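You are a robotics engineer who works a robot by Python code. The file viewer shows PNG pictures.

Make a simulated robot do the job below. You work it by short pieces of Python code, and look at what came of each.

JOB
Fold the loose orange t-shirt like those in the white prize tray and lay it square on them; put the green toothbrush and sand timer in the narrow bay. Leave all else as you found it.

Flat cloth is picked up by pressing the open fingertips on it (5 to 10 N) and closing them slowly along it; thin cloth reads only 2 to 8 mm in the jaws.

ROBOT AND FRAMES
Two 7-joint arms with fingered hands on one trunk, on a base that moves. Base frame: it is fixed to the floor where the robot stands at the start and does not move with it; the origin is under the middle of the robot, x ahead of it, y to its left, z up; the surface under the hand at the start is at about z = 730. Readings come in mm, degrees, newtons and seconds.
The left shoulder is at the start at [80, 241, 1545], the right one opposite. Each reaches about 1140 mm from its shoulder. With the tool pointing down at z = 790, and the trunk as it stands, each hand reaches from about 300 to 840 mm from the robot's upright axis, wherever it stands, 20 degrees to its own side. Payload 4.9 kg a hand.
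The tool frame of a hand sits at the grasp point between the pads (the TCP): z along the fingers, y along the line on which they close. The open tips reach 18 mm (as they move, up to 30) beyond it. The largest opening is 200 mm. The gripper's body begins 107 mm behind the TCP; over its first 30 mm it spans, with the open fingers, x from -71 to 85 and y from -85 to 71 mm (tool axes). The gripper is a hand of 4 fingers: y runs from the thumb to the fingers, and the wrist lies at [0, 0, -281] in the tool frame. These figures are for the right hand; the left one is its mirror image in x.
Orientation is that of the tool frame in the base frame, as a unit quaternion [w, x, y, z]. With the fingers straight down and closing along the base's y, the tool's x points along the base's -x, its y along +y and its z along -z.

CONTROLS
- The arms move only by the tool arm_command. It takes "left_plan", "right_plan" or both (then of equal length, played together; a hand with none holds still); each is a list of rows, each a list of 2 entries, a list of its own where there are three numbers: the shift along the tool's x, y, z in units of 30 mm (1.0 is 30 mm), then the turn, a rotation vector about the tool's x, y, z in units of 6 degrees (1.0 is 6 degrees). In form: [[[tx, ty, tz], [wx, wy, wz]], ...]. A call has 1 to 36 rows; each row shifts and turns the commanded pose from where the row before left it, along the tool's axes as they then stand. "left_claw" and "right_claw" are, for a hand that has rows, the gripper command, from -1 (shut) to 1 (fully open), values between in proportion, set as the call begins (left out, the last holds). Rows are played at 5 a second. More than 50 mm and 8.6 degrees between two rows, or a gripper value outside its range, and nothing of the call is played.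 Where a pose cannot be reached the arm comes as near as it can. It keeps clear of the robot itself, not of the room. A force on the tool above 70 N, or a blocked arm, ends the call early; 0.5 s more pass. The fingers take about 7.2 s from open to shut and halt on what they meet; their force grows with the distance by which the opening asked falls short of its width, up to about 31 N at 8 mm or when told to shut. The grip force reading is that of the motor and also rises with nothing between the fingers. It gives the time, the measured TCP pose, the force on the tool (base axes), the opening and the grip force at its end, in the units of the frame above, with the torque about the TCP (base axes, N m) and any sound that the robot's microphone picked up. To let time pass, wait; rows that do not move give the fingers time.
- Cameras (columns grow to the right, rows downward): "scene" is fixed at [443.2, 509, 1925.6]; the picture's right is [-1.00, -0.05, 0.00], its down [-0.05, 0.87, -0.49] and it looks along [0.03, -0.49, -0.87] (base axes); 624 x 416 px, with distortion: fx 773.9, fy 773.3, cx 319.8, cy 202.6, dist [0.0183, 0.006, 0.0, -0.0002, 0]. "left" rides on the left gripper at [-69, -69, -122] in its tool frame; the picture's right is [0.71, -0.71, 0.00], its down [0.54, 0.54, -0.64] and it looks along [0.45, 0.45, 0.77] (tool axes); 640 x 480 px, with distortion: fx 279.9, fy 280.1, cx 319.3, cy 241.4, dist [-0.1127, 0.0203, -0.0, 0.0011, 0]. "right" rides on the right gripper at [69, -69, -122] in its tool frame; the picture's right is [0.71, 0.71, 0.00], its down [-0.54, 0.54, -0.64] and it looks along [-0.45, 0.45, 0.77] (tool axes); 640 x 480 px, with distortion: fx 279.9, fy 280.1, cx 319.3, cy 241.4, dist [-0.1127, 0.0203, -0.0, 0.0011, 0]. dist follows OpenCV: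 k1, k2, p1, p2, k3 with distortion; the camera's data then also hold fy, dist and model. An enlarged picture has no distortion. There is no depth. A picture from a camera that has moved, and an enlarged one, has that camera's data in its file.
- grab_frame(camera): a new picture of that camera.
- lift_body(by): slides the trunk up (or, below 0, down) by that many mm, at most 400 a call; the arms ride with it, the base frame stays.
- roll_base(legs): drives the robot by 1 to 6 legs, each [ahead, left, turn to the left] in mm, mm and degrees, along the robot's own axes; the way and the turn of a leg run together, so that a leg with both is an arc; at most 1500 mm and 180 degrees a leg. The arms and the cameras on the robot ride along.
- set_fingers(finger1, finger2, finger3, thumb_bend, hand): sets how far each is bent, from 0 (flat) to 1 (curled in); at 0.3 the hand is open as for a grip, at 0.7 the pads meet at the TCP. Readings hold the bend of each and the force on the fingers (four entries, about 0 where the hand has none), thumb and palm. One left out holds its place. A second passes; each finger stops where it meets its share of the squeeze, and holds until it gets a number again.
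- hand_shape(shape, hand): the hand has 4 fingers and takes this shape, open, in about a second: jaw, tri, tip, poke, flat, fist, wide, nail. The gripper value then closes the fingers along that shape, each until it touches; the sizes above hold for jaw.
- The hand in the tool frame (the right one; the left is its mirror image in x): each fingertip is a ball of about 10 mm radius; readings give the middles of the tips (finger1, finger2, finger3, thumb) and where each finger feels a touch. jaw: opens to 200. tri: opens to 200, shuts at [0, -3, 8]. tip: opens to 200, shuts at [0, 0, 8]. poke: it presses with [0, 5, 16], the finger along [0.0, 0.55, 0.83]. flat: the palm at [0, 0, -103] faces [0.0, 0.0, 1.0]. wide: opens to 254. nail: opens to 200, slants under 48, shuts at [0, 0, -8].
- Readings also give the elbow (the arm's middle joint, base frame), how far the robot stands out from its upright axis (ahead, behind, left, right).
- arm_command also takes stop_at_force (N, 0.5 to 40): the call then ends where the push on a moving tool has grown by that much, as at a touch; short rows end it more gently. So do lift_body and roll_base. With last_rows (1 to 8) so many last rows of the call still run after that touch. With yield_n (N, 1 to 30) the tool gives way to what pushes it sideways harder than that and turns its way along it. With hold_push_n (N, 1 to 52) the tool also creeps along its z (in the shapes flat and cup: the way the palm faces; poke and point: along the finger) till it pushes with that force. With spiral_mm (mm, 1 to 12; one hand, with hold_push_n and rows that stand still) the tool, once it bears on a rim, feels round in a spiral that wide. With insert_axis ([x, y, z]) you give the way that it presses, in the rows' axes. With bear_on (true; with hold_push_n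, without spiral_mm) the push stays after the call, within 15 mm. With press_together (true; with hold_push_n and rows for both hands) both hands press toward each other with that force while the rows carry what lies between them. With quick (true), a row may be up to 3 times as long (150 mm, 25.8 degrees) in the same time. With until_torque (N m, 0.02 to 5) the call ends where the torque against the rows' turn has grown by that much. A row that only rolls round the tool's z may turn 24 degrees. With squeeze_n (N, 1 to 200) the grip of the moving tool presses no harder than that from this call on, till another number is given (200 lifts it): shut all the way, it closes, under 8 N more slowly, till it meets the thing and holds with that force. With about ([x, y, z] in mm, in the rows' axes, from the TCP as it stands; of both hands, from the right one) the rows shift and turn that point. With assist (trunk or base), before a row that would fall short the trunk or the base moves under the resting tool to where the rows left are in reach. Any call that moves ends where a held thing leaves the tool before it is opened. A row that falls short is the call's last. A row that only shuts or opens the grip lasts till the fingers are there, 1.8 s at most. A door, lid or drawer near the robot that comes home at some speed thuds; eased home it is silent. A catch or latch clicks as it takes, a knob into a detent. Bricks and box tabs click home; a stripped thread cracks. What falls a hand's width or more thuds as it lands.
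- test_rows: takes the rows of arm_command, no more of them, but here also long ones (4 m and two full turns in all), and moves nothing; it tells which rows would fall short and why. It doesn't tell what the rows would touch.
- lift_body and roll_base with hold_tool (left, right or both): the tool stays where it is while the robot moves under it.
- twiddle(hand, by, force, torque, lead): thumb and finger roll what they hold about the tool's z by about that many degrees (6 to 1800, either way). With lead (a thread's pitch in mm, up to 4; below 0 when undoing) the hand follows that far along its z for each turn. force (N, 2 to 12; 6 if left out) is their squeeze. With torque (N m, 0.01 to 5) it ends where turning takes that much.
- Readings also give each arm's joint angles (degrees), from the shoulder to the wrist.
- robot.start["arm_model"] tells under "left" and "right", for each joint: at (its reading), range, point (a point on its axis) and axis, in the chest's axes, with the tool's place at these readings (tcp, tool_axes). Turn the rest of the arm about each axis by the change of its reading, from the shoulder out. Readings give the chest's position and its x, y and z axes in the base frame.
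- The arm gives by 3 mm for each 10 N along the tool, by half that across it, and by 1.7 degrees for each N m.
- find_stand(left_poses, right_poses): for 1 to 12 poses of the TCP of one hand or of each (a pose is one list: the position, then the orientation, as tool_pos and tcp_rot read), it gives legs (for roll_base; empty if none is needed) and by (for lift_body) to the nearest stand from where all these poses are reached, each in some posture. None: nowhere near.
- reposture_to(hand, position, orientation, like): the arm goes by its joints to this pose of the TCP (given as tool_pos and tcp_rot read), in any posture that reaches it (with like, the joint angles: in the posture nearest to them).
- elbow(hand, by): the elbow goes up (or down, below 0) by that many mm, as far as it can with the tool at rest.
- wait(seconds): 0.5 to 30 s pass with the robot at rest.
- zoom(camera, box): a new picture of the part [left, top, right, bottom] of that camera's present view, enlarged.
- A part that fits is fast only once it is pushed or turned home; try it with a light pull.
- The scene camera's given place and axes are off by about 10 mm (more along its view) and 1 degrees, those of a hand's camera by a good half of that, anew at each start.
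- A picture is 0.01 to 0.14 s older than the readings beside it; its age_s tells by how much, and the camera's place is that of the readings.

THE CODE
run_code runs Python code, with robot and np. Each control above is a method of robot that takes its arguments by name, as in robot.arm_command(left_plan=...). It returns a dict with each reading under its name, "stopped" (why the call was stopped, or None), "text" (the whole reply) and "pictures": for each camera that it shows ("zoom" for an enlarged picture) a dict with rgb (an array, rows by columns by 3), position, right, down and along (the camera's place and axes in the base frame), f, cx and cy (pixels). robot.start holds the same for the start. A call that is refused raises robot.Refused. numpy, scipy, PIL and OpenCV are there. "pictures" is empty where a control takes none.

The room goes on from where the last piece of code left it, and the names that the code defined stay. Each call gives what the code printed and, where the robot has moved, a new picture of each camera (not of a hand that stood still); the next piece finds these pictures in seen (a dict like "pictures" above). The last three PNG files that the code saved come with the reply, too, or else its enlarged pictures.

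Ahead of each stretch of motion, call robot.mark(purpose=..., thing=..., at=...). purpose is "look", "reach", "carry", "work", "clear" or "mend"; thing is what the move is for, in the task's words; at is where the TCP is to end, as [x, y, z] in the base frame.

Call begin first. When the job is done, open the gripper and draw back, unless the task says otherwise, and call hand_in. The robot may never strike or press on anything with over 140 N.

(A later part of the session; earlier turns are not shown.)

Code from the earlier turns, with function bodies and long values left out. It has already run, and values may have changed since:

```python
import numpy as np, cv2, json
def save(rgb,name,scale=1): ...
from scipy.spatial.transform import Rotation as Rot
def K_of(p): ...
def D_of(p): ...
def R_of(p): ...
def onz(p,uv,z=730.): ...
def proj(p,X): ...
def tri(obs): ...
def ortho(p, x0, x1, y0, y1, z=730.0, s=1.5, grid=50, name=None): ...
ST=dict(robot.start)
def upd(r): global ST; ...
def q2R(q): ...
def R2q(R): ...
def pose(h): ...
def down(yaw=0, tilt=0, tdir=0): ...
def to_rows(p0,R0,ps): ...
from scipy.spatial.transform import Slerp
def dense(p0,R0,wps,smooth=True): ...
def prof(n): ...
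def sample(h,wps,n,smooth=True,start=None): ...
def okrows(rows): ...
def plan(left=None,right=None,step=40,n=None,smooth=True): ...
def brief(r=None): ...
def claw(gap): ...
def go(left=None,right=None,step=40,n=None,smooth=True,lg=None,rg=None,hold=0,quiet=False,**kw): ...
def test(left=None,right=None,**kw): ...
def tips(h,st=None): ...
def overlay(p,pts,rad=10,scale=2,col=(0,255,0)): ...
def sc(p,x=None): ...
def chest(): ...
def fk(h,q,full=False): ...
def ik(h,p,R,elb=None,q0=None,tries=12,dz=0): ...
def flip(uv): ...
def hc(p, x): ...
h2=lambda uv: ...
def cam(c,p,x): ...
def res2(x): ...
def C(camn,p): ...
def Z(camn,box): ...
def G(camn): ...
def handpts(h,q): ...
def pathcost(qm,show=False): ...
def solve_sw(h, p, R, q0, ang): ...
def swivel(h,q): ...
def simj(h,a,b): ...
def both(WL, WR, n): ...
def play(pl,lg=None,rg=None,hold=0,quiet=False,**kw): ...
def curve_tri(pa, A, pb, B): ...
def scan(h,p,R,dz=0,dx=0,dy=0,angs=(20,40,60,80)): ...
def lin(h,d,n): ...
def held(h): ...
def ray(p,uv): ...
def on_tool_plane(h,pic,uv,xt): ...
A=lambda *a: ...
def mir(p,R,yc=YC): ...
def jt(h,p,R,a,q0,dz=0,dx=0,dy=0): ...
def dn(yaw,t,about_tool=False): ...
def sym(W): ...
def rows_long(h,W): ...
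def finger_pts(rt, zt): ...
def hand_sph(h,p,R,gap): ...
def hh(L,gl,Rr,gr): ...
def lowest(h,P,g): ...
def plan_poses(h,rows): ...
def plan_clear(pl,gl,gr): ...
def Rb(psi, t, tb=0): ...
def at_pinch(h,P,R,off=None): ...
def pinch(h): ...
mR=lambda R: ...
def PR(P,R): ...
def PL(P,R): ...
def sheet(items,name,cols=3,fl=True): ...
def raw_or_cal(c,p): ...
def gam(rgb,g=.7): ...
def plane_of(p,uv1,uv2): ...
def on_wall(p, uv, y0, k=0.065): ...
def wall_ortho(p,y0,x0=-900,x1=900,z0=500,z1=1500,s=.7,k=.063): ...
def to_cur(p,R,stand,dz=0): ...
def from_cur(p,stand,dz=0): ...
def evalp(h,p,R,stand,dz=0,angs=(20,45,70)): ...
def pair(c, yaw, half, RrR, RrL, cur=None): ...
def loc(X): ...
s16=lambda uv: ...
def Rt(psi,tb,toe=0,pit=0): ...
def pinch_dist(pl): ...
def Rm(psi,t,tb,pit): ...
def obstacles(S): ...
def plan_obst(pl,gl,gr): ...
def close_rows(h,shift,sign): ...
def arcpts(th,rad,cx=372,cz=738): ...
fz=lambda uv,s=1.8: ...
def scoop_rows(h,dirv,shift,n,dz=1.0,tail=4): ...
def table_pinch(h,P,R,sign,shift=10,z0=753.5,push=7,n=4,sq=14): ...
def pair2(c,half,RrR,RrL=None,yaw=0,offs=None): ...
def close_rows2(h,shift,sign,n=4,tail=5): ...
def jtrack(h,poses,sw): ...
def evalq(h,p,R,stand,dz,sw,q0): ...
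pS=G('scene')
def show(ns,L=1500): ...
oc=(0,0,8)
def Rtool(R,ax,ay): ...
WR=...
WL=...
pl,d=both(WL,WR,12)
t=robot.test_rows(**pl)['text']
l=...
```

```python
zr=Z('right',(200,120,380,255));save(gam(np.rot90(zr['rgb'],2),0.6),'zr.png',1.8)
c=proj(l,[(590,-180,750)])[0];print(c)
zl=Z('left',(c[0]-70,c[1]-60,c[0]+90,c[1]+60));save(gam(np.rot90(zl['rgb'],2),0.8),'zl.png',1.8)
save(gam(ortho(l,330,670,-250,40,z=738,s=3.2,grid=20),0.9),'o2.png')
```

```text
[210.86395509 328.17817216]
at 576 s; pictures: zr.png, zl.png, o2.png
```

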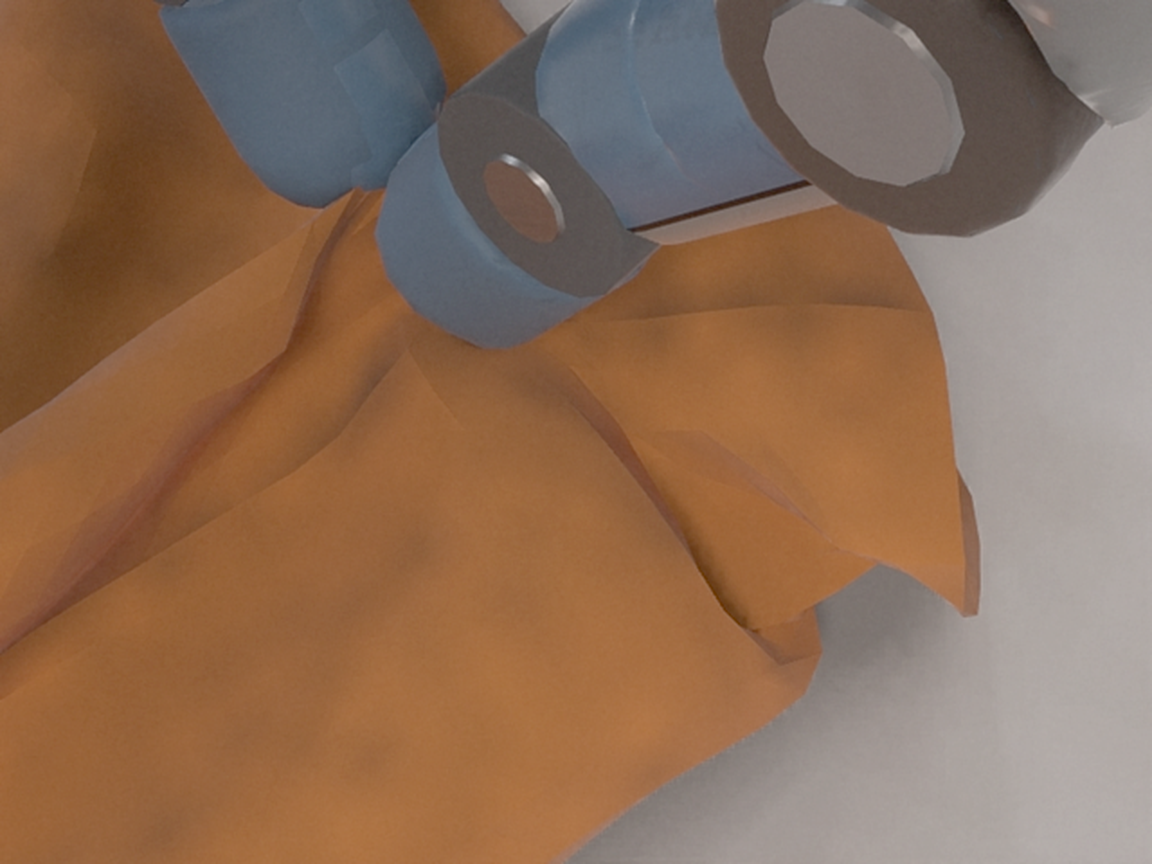

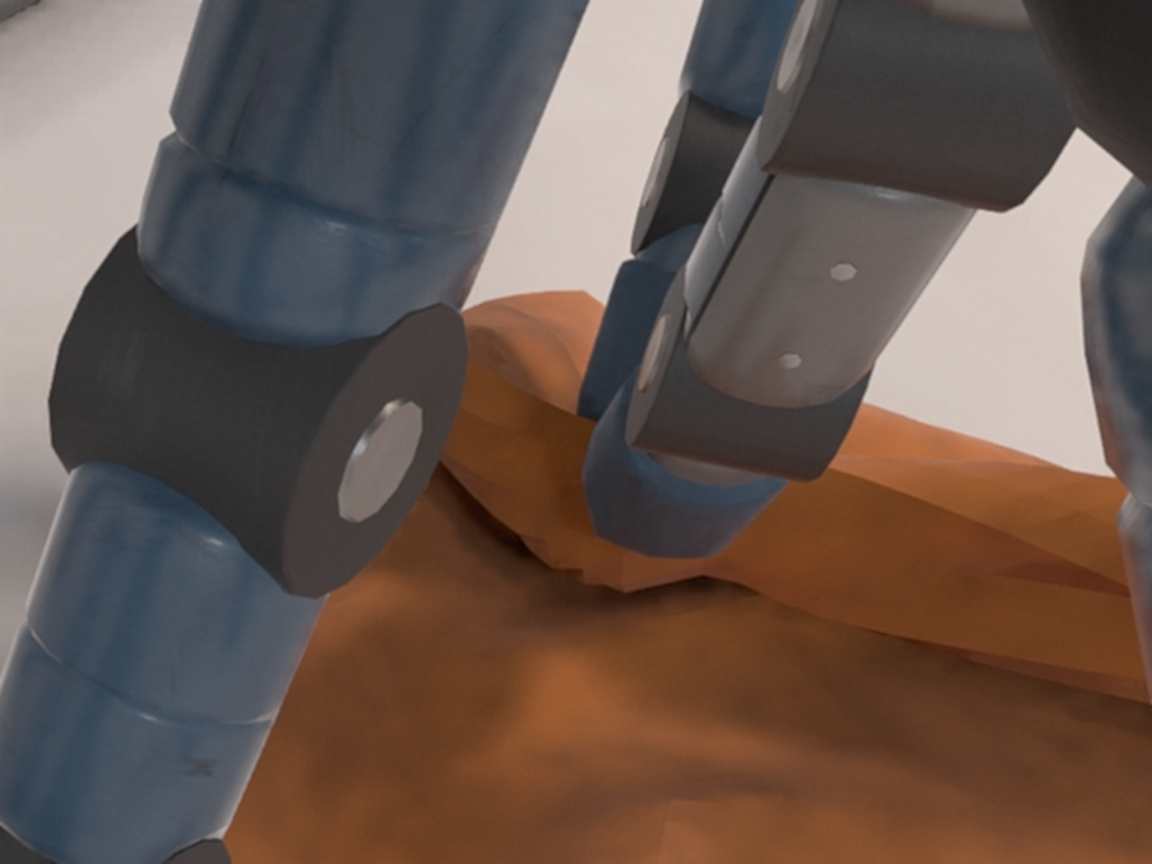

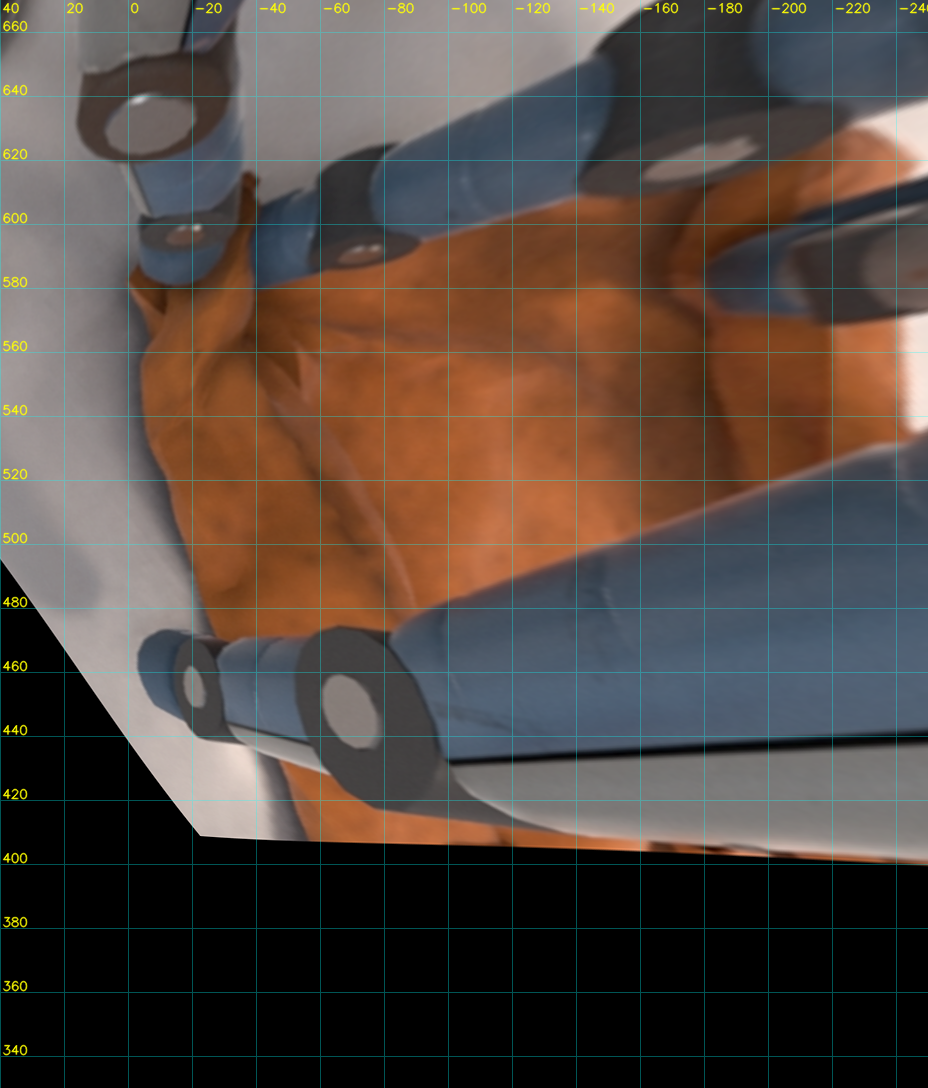

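```python
p,R=pose('right')
RH=Rb(206,0,14)
tgt=at_pinch('right',(588,-238,792),RH,off=oc)[0]
ps=[(p+A(0,-2,0),R),(p+A(0,-4,1),R),(p+A(0,-6,3),R),(p+A(0,-8,8),R)]
sl=Slerp([0,1],Rot.concatenate([R,RH]))
for f,z in((.15,18),(.4,28),(.7,32),(.92,30),(1,28)):
    q=p+A(0,-8,0)+(tgt-p-A(0,-8,0))*f;q[2]=p[2]+z;ps.append((q,sl(f)))
pl={'right_plan':to_rows(p,R,ps)}
print(okrows(pl['right_plan']),min(plan_clear(pl,0,26)),plan_obst(pl,0,26))
robot.mark(purpose='mend',thing='right hem corner of the orange t-shirt',at=ps[-1][0].round().tolist())
play(pl,rg=26)
rr=G('right')
zr=Z('right',(170,90,470,315));save(gam(np.rot90(zr['rgb'],2),0.6),'zr.png',1.8)
save(gam(ortho(rr,440,670,-320,-100,z=738,s=4.5,grid=20),0.7),'o2.png')
s=Z('scene',(220,90,540,320));save(gam(ortho(s,130,670,-360,80,z=738,s=2,grid=50),0.7),'o.png')
```

```text
True (28, 'f2', 'f2') {'right': {'back': 22, 'table': 22}}
left p [583.1 -16.3 765.2] z [ 0.   -0.04 -1.  ] y [-0.1  -0.99  0.04] F [-0.8, 1.0, 0.5] gap 0.0 grip 13.8 J [17.6, 68.8, -113.9, 51.0, 88.7, -57.0, -57.9] elb [276.0, 181.0, 1267.0]
right p [ 588.1 -240.3  801.3] z [-0.    0.24 -0.97] y [-0.44  0.87  0.22] F [-0.3, -0.2, 0.3] gap 26.9 grip 0.0 J [22.2, 67.5, -106.1, 54.9, 92.6, -56.1, -84.1] elb [268.0, -506.0, 1263.0]
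t 578.4 stopped None chest [-197.7, -148.7, 1444.8]
  > right joints allow a turn about the tool's z of: [260.0, -80.0]
at 578 s; pictures: scene, right, zr.png, o2.png, o.png
```

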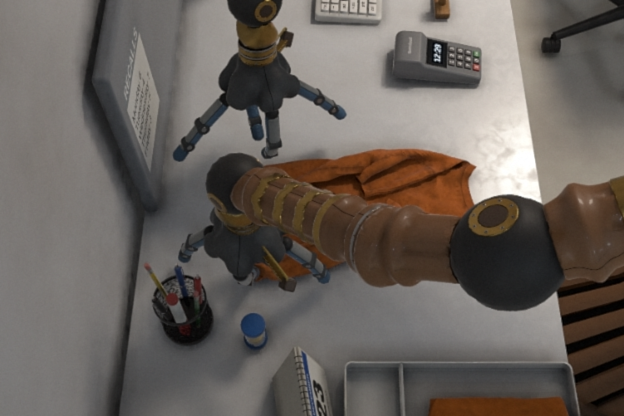

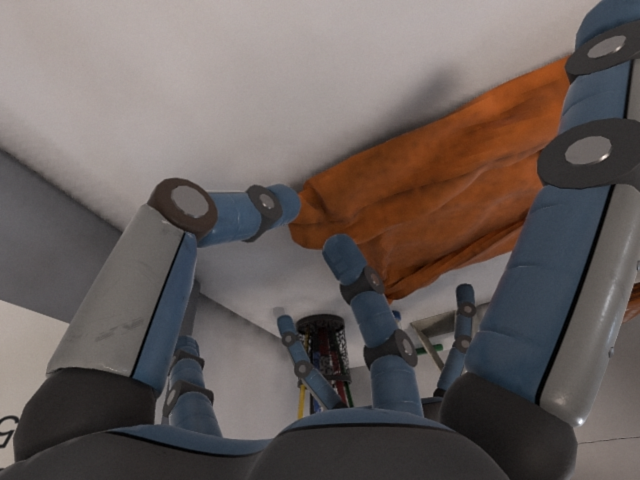

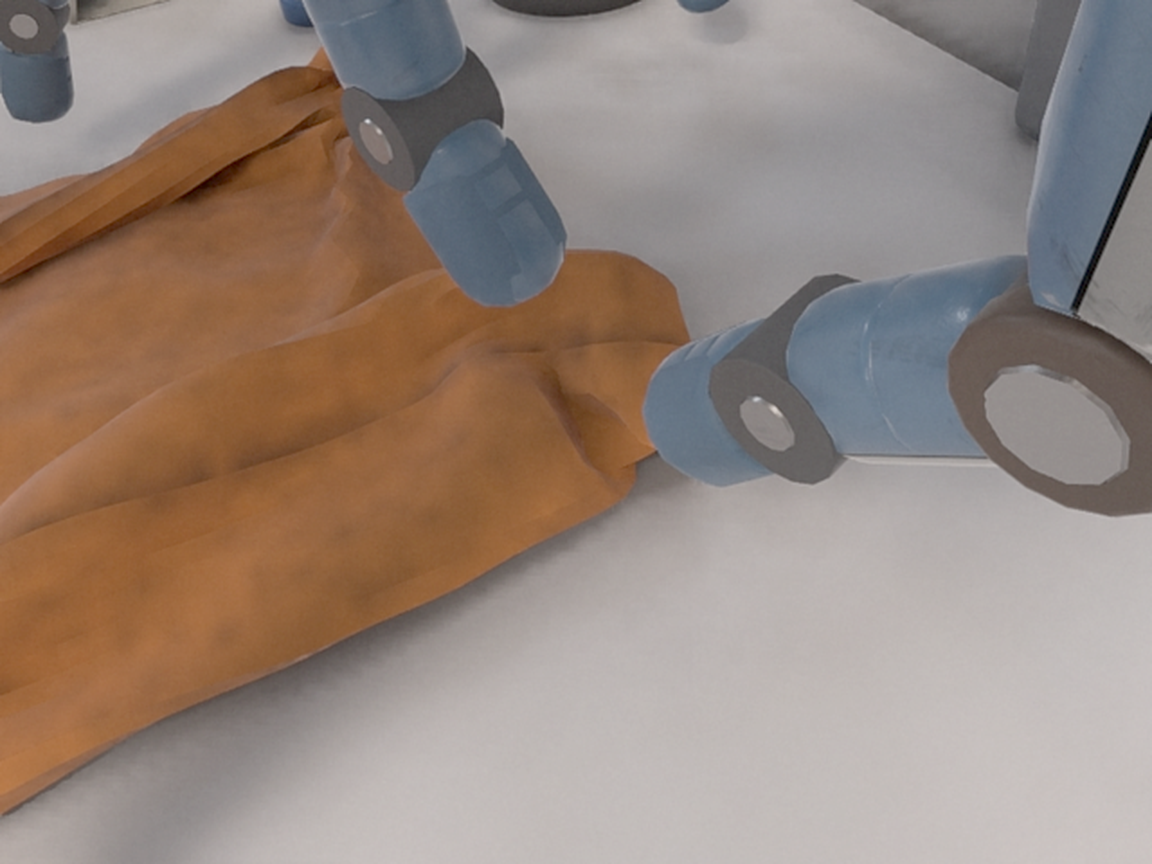

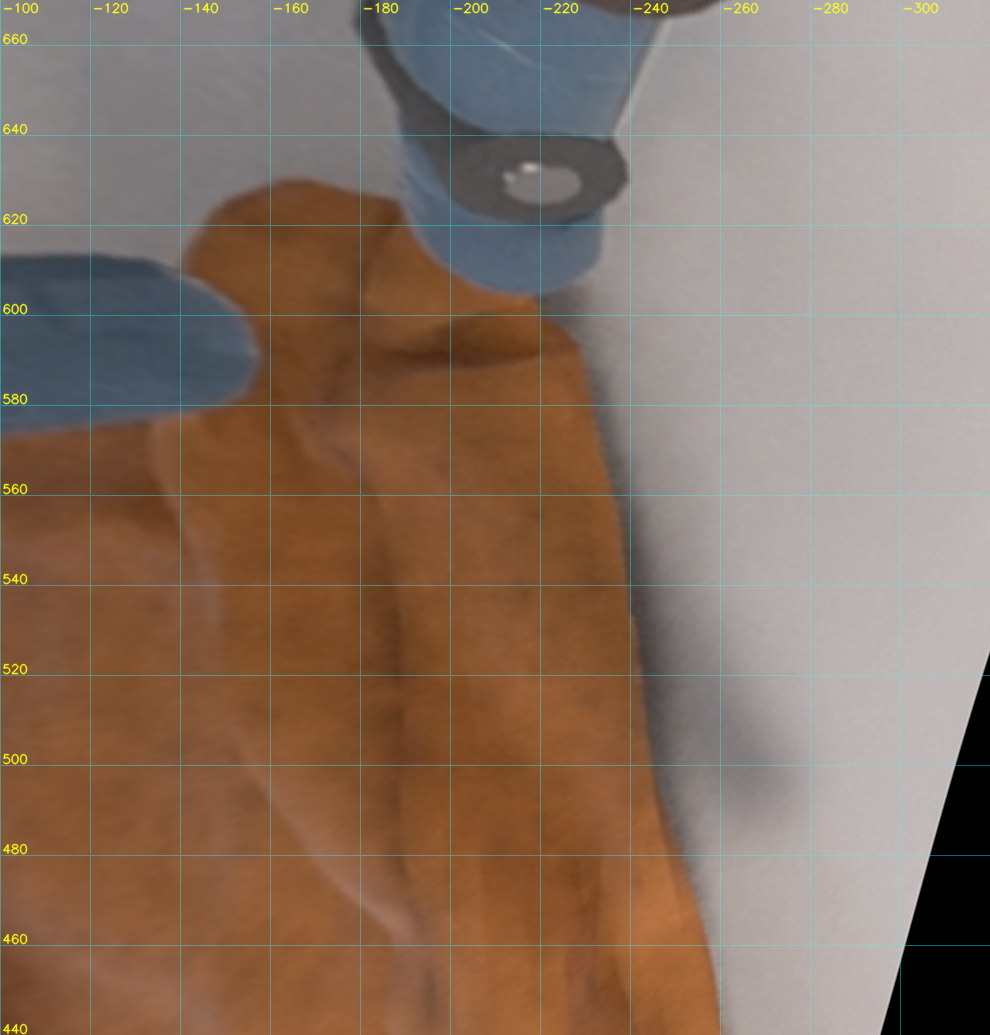

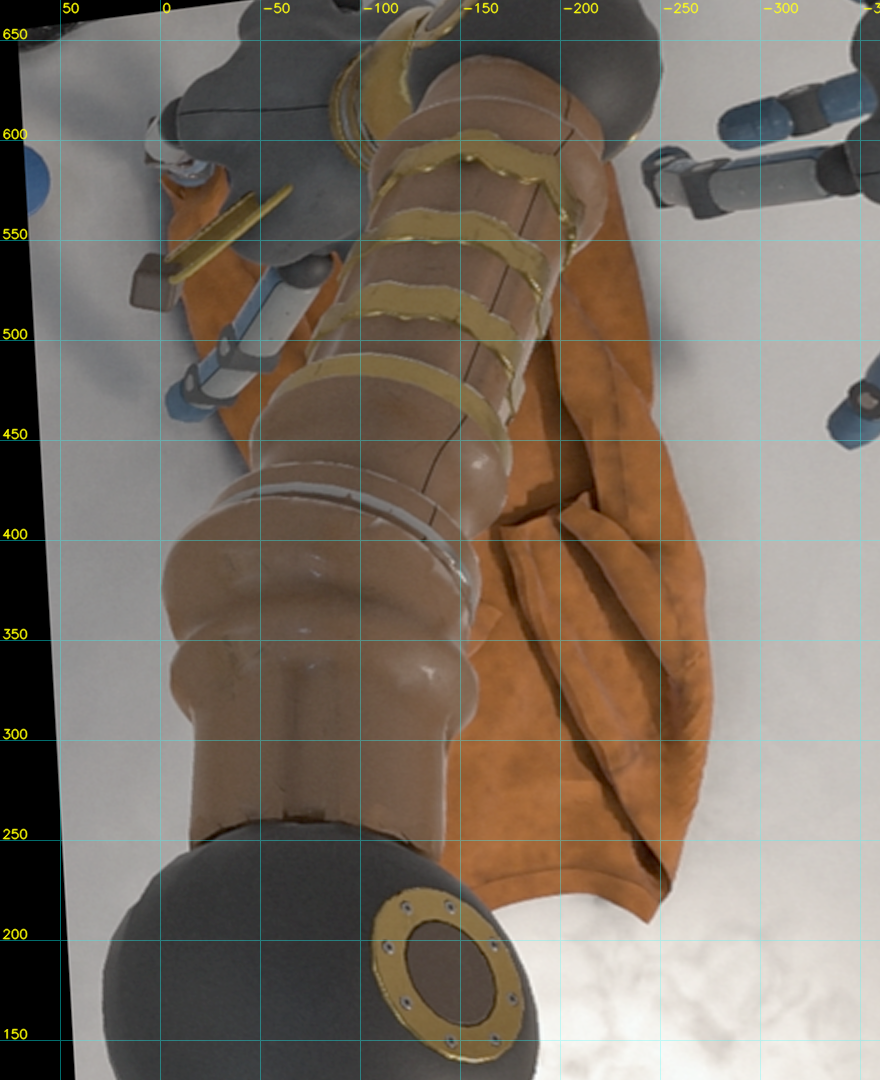

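```python
l=G('left');c=proj(l,[(605,-200,752)])[0];print(c)
zl=Z('left',(c[0]-50,c[1]-38,c[0]+50,c[1]+38));save(gam(np.rot90(zl['rgb'],2),0.8),'zl.png',1.8)
c=proj(rr,[(600,-205,750)])[0];print(c)
zr=Z('right',(c[0]-55,c[1]-41,c[0]+55,c[1]+41));save(gam(np.rot90(zr['rgb'],2),0.6),'zr.png',1.8)
oth=(0,-23,8.5)
for ps_,tb in((205,20),(210,25),(215,25),(215,30)):
    P=at_pinch('right',(610,-246,744),Rb(ps_,0,tb),off=oth)
    print(ps_,tb,obstacles(hand_sph('right',*P,26)[0]),(P[0]+P[1].apply([0,23,8.5])).round(),robot.test_rows(**plan(right=[P]))['text'].split('\n')[0])
```

```text
[216.4466113  343.62071386]
[309.33252704 214.63789642]
205 20 {'tray': 336, 'stack': 433, 'term': 170, 'cal': 330, 'calmid': 330, 'caltop': 333, 'timer': 257, 'pens': 194, 'back': 9, 'wall': 697, 'table': 3} [ 591. -207.  758.] every row is in reach
210 25 {'tray': 343, 'stack': 438, 'term': 163, 'cal': 340, 'calmid': 340, 'caltop': 342, 'timer': 268, 'pens': 189, 'back': 17, 'wall': 692, 'table': -1} [ 587. -210.  761.] every row is in reach
215 25 {'tray': 344, 'stack': 438, 'term': 159, 'cal': 342, 'calmid': 343, 'caltop': 345, 'timer': 265, 'pens': 179, 'back': 25, 'wall': 683, 'table': -6} [ 584. -212.  760.] every row is in reach
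215 30 {'tray': 351, 'stack': 444, 'term': 158, 'cal': 348, 'calmid': 350, 'caltop': 352, 'timer': 270, 'pens': 185, 'back': 25, 'wall': 689, 'table': -12} [ 584. -213.  763.] every row is in reach
at 578 s; pictures: scene, zl.png, zr.png
```

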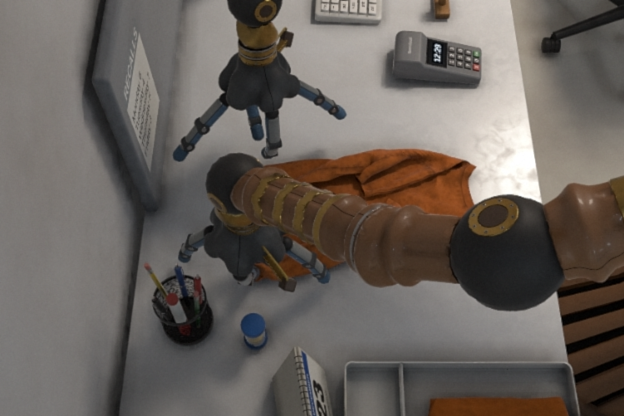

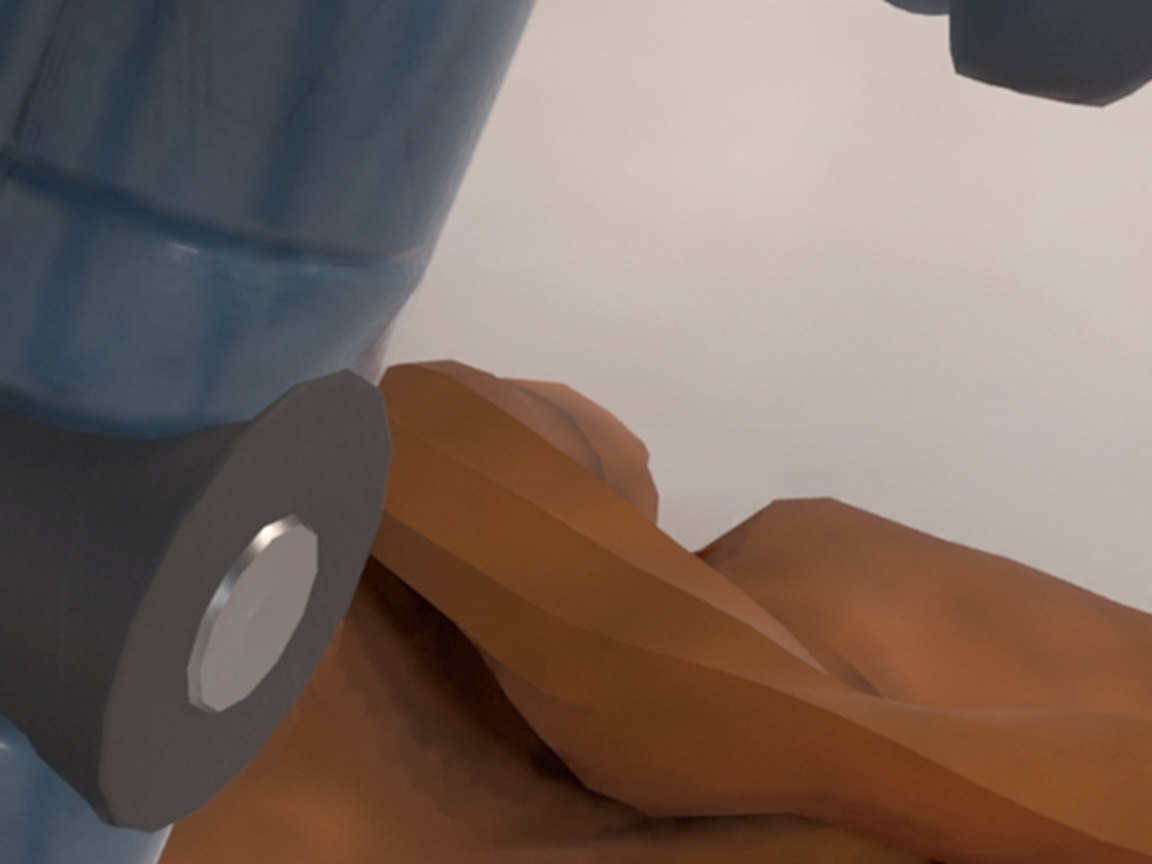

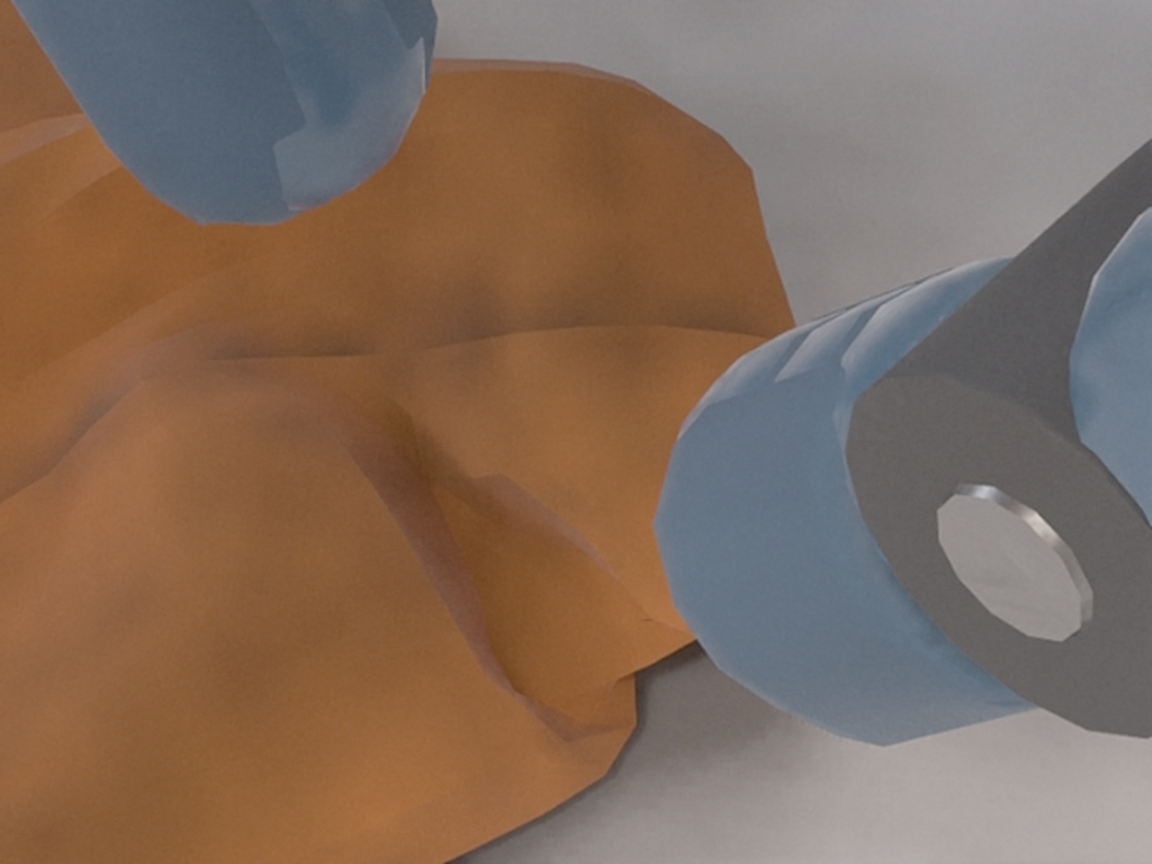

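```python
RS=Rb(196,0,2)
W=[at_pinch('right',(510,-235,812),Rb(202,0,10),off=oc),at_pinch('right',(420,-208,808),Rb(198,0,5),off=oc),at_pinch('right',(390,-200,788),RS,off=oc)]
pl=plan(right=W,step=36)
print(len(pl['right_plan']),min(plan_clear(pl,0,40)),plan_obst(pl,0,40))
t=robot.test_rows(**pl)['text'];print(t)
if t.startswith('every row') and min(plan_clear(pl,0,40))[0]>15:
    robot.mark(purpose='reach',thing='right sleeve of the orange t-shirt',at=[390,-200,753])
    play(pl,rg=40)
    rr=G('right')
    zr=Z('right',(150,60,490,315));save(gam(np.rot90(zr['rgb'],2),0.6),'zr.png',1.8)
    save(gam(ortho(rr,250,480,-300,-60,z=742,s=4.2,grid=20),0.7),'o2.png')
    l=G('left');save(gam(np.rot90(l['rgb'],2),0.9),'l.png',1.6)
```

```text
8 (74, 'f2', 's-') {'right': {'back': 30, 'table': 45}}
every row is in reach
right fingertips at the last pose, as now bent (base frame): [[249.0, -242.0, 809.0], [383.0, -179.0, 789.0], [530.0, -161.0, 811.0], [396.0, -223.0, 788.0]]
left p [583.2 -16.2 765.1] z [ 0.   -0.04 -1.  ] y [-0.1  -0.99  0.04] F [-0.2, 0.6, 1.2] gap 0.0 grip 13.9 J [17.5, 68.7, -113.8, 50.7, 88.7, -57.0, -58.1] elb [277.0, 180.0, 1267.0]
right p [ 389.1 -200.8  796.4] z [-0.    0.04 -1.  ] y [-0.28  0.96  0.04] F [-0.5, 0.1, 0.8] gap 40.6 grip 0.0 J [27.1, 72.5, -121.2, 93.2, 68.4, -59.5, -29.8] elb [264.0, -548.0, 1291.0]
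t 580.3 stopped None chest [-198.1, -148.2, 1445.2]
  > right joints allow a turn about the tool's z of: [240.0, -140.0]
at 580 s; pictures: scene, right, zr.png, o2.png, l.png
```

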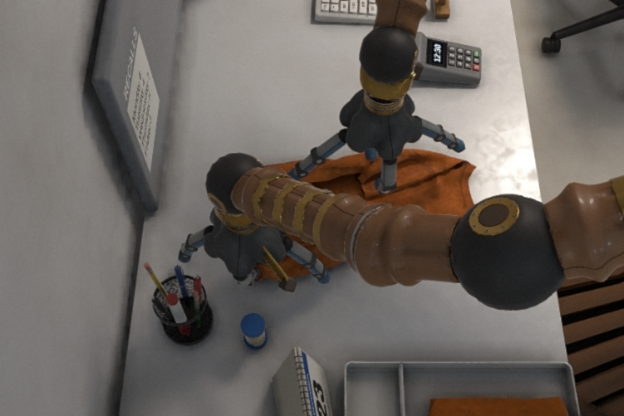

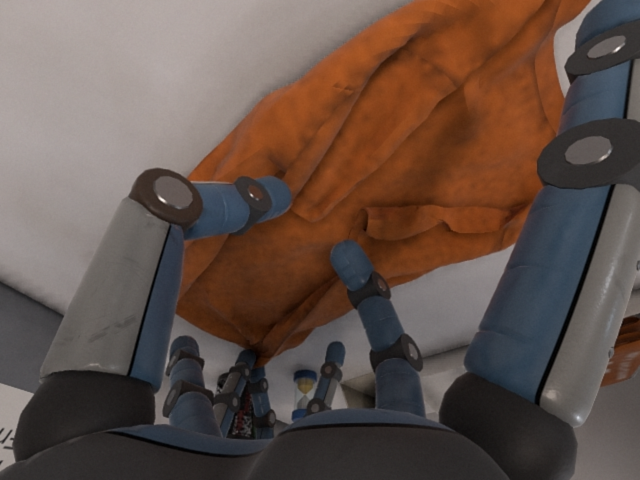

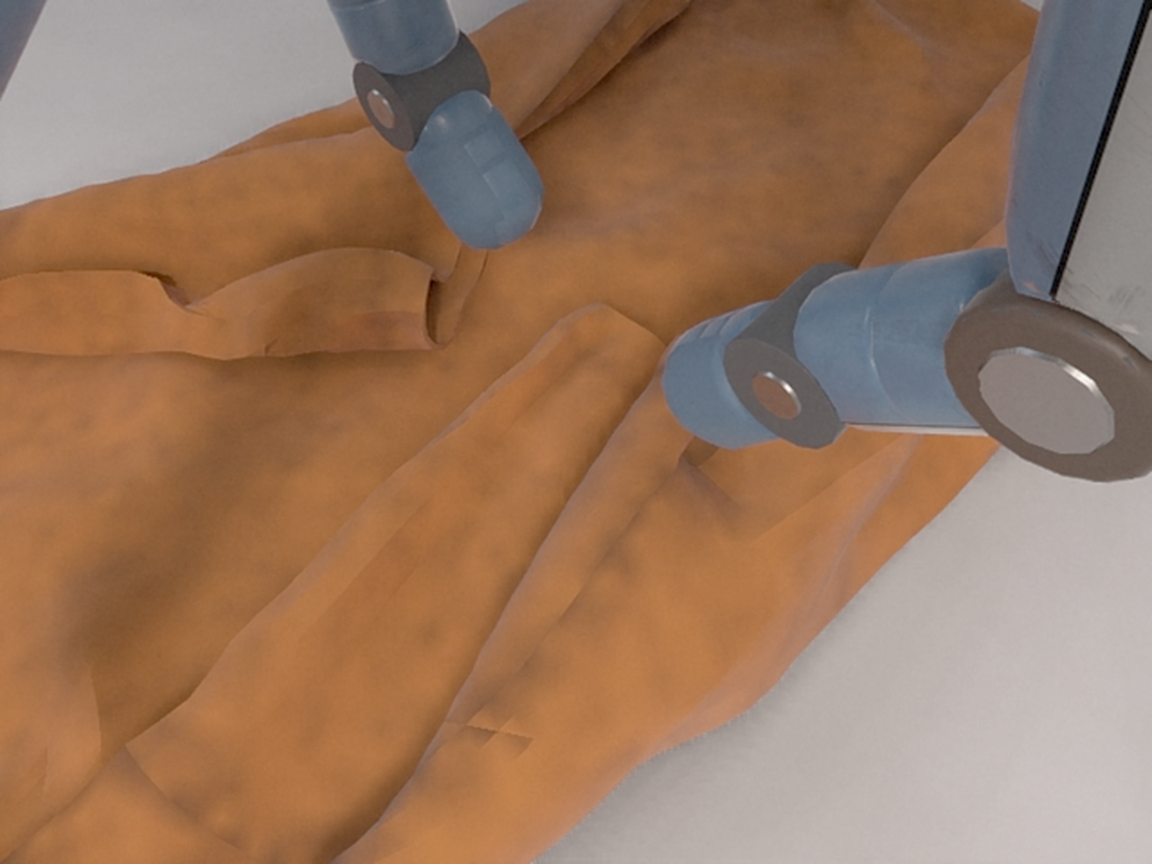

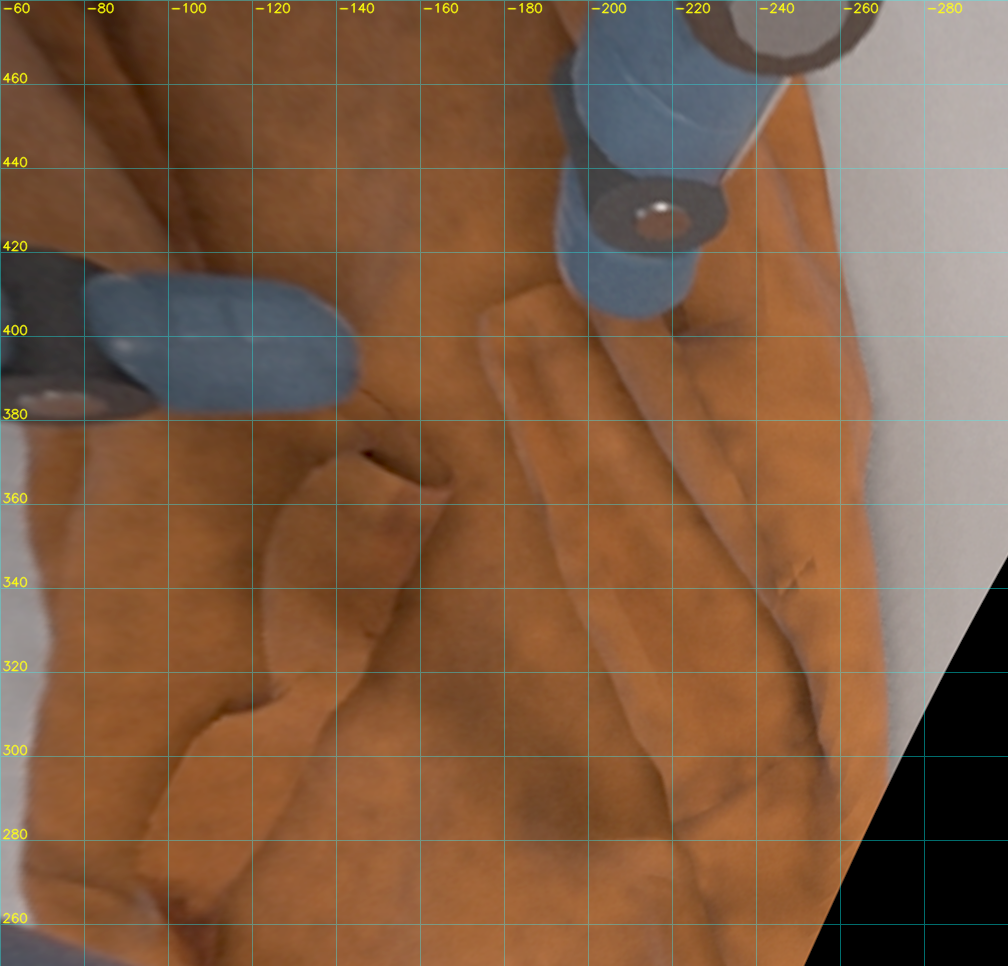

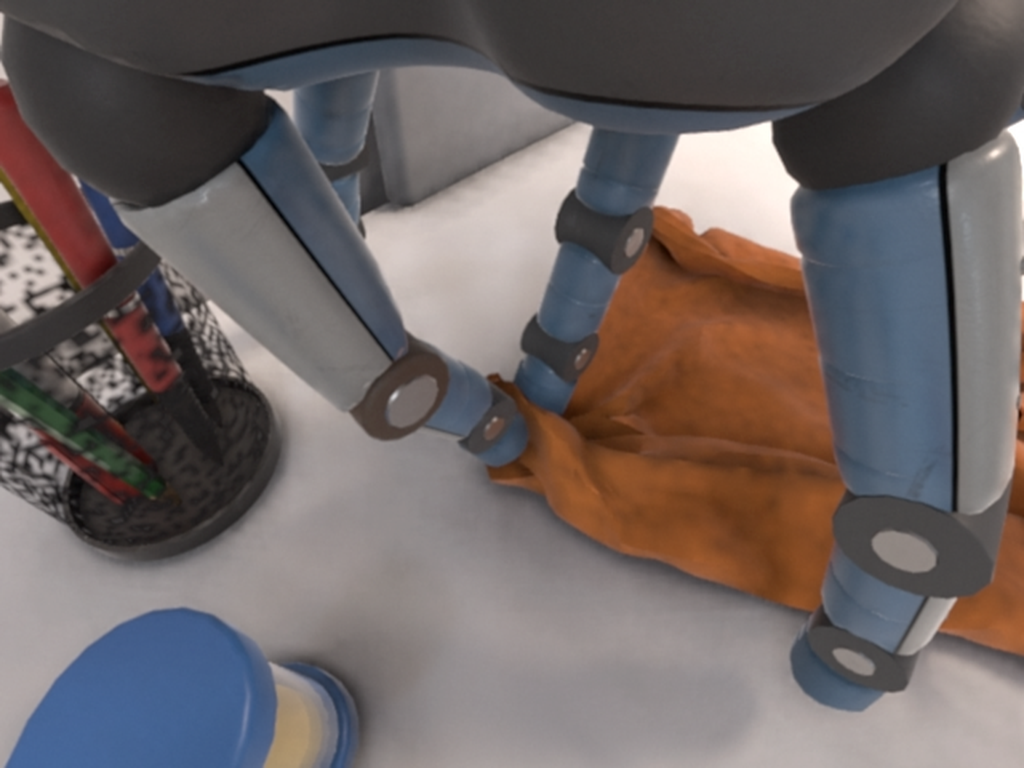

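```python
RS=Rb(193,0,0);u=RS.apply([0,1,0]);print(u)
f2t=A(383.5,-167,745)
W=[at_pinch('right',f2t+A(0,0,20),RS,off=(0,25,8.5)),at_pinch('right',f2t,RS,off=(0,25,8.5))]
go(right=W,n=5,rg=30,quiet=True)
print(tips('right').round(1),ST['right_ft_force'])
zr=Z('right',(170,90,470,315));save(gam(np.rot90(zr['rgb'],2),0.6),'zr0.png',1.4)
r=upd(robot.arm_command(right_plan=scoop_rows('right',-u,13,6,dz=2),right_claw=-1,squeeze_n=14))
print(held('right'),pinch('right').round(1),ST['right_ft_force'])
zr=Z('right',(170,90,470,315));save(gam(np.rot90(zr['rgb'],2),0.6),'zr.png',1.4)
```

```text
[-0.22495105  0.97437006  0.        ]
[[ 248.1 -223.9  766.9]
 [ 383.3 -167.2  747.1]
 [ 530.5 -159.7  765.9]
 [ 395.4 -215.1  747.5]] [-1.5, -1.5, 3.8]
(13.2, [0.0, 6.0, 11.0], [-0.0, -8.0, 9.0], 14.0) [ 392.9 -204.9  746. ] [-1.7, 0.2, 1.8]
at 584 s; pictures: scene, right, zr0.png, zr.png
```

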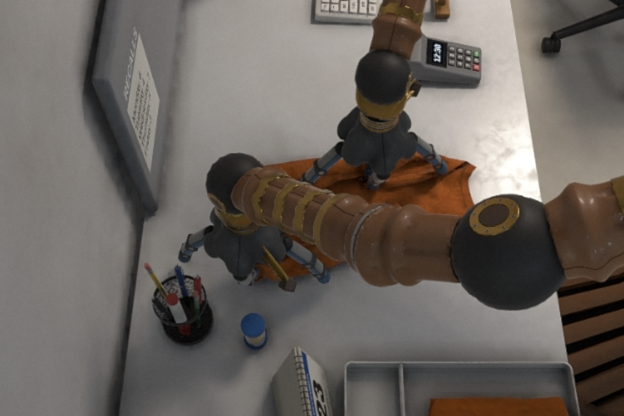

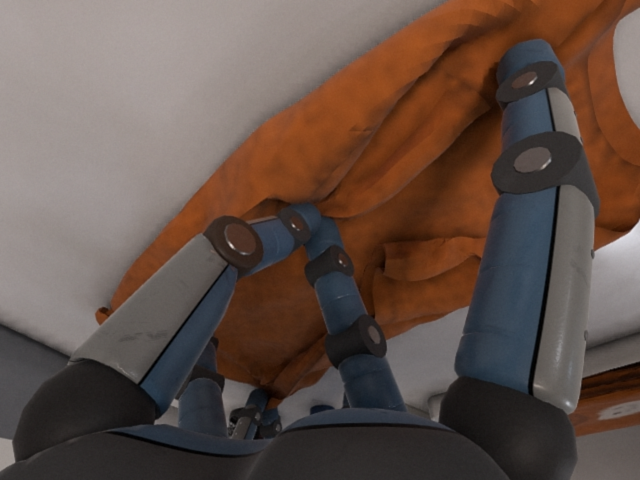

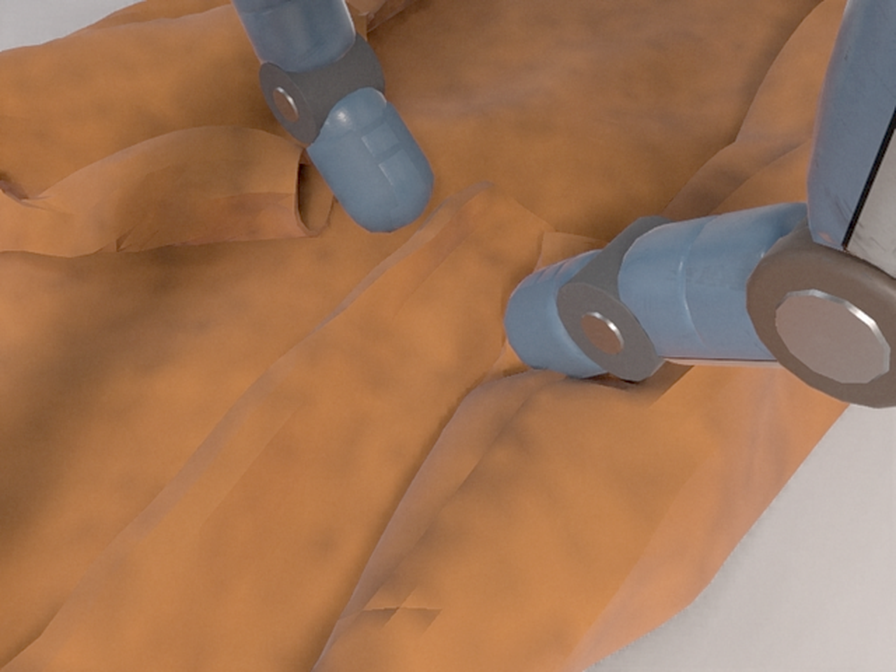

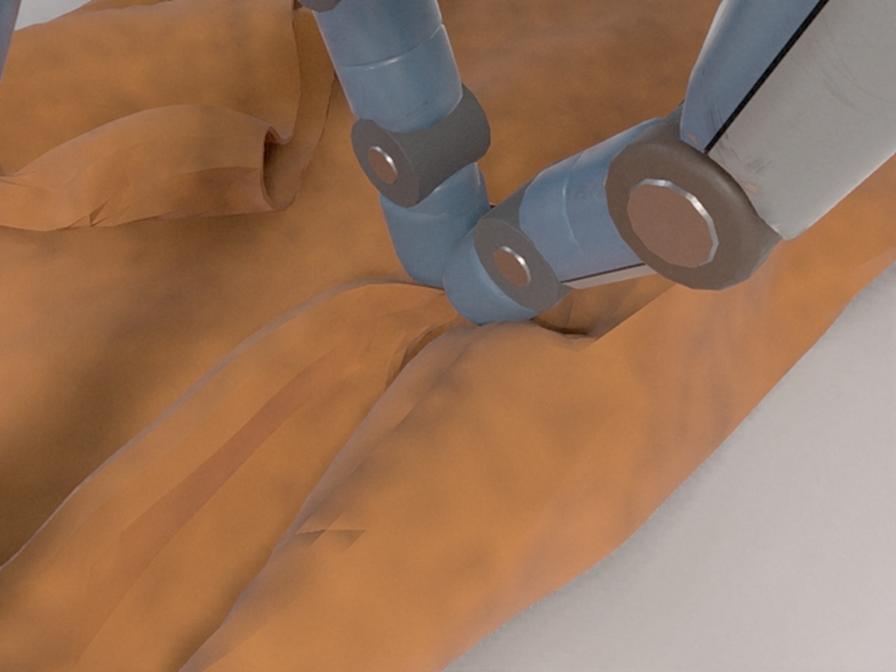

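```python
p,R=pose('right')
RS=Rb(198,0,0)
robot.mark(purpose='mend',thing='right sleeve of the orange t-shirt',at=[352,-205,753])
W=[(p+A(-2,5,4),R),(p+A(-12,6,20),R),at_pinch('right',(354,-204,772),RS,off=oc)]
go(right=W,n=6,rg=25,quiet=True)
print(tips('right').round(1))
rr=G('right')
zr=Z('right',(150,60,490,315));save(gam(np.rot90(zr['rgb'],2),0.6),'zr.png',1.8)
save(gam(ortho(rr,250,480,-300,-60,z=742,s=4.2,grid=20),0.7),'o2.png')
c=proj(pS,[(370,-205,745)])[0]
zs=Z('scene',(c[0]-60,c[1]-45,c[0]+60,c[1]+35));save(gam(zs['rgb'],0.55),'zs.png',1.8)
```

```text
[[ 213.5 -248.9  792.8]
 [ 345.6 -181.8  772.5]
 [ 491.2 -159.3  793.3]
 [ 360.5 -226.   771.5]]
at 586 s; pictures: scene, right, zr.png, o2.png, zs.png
```

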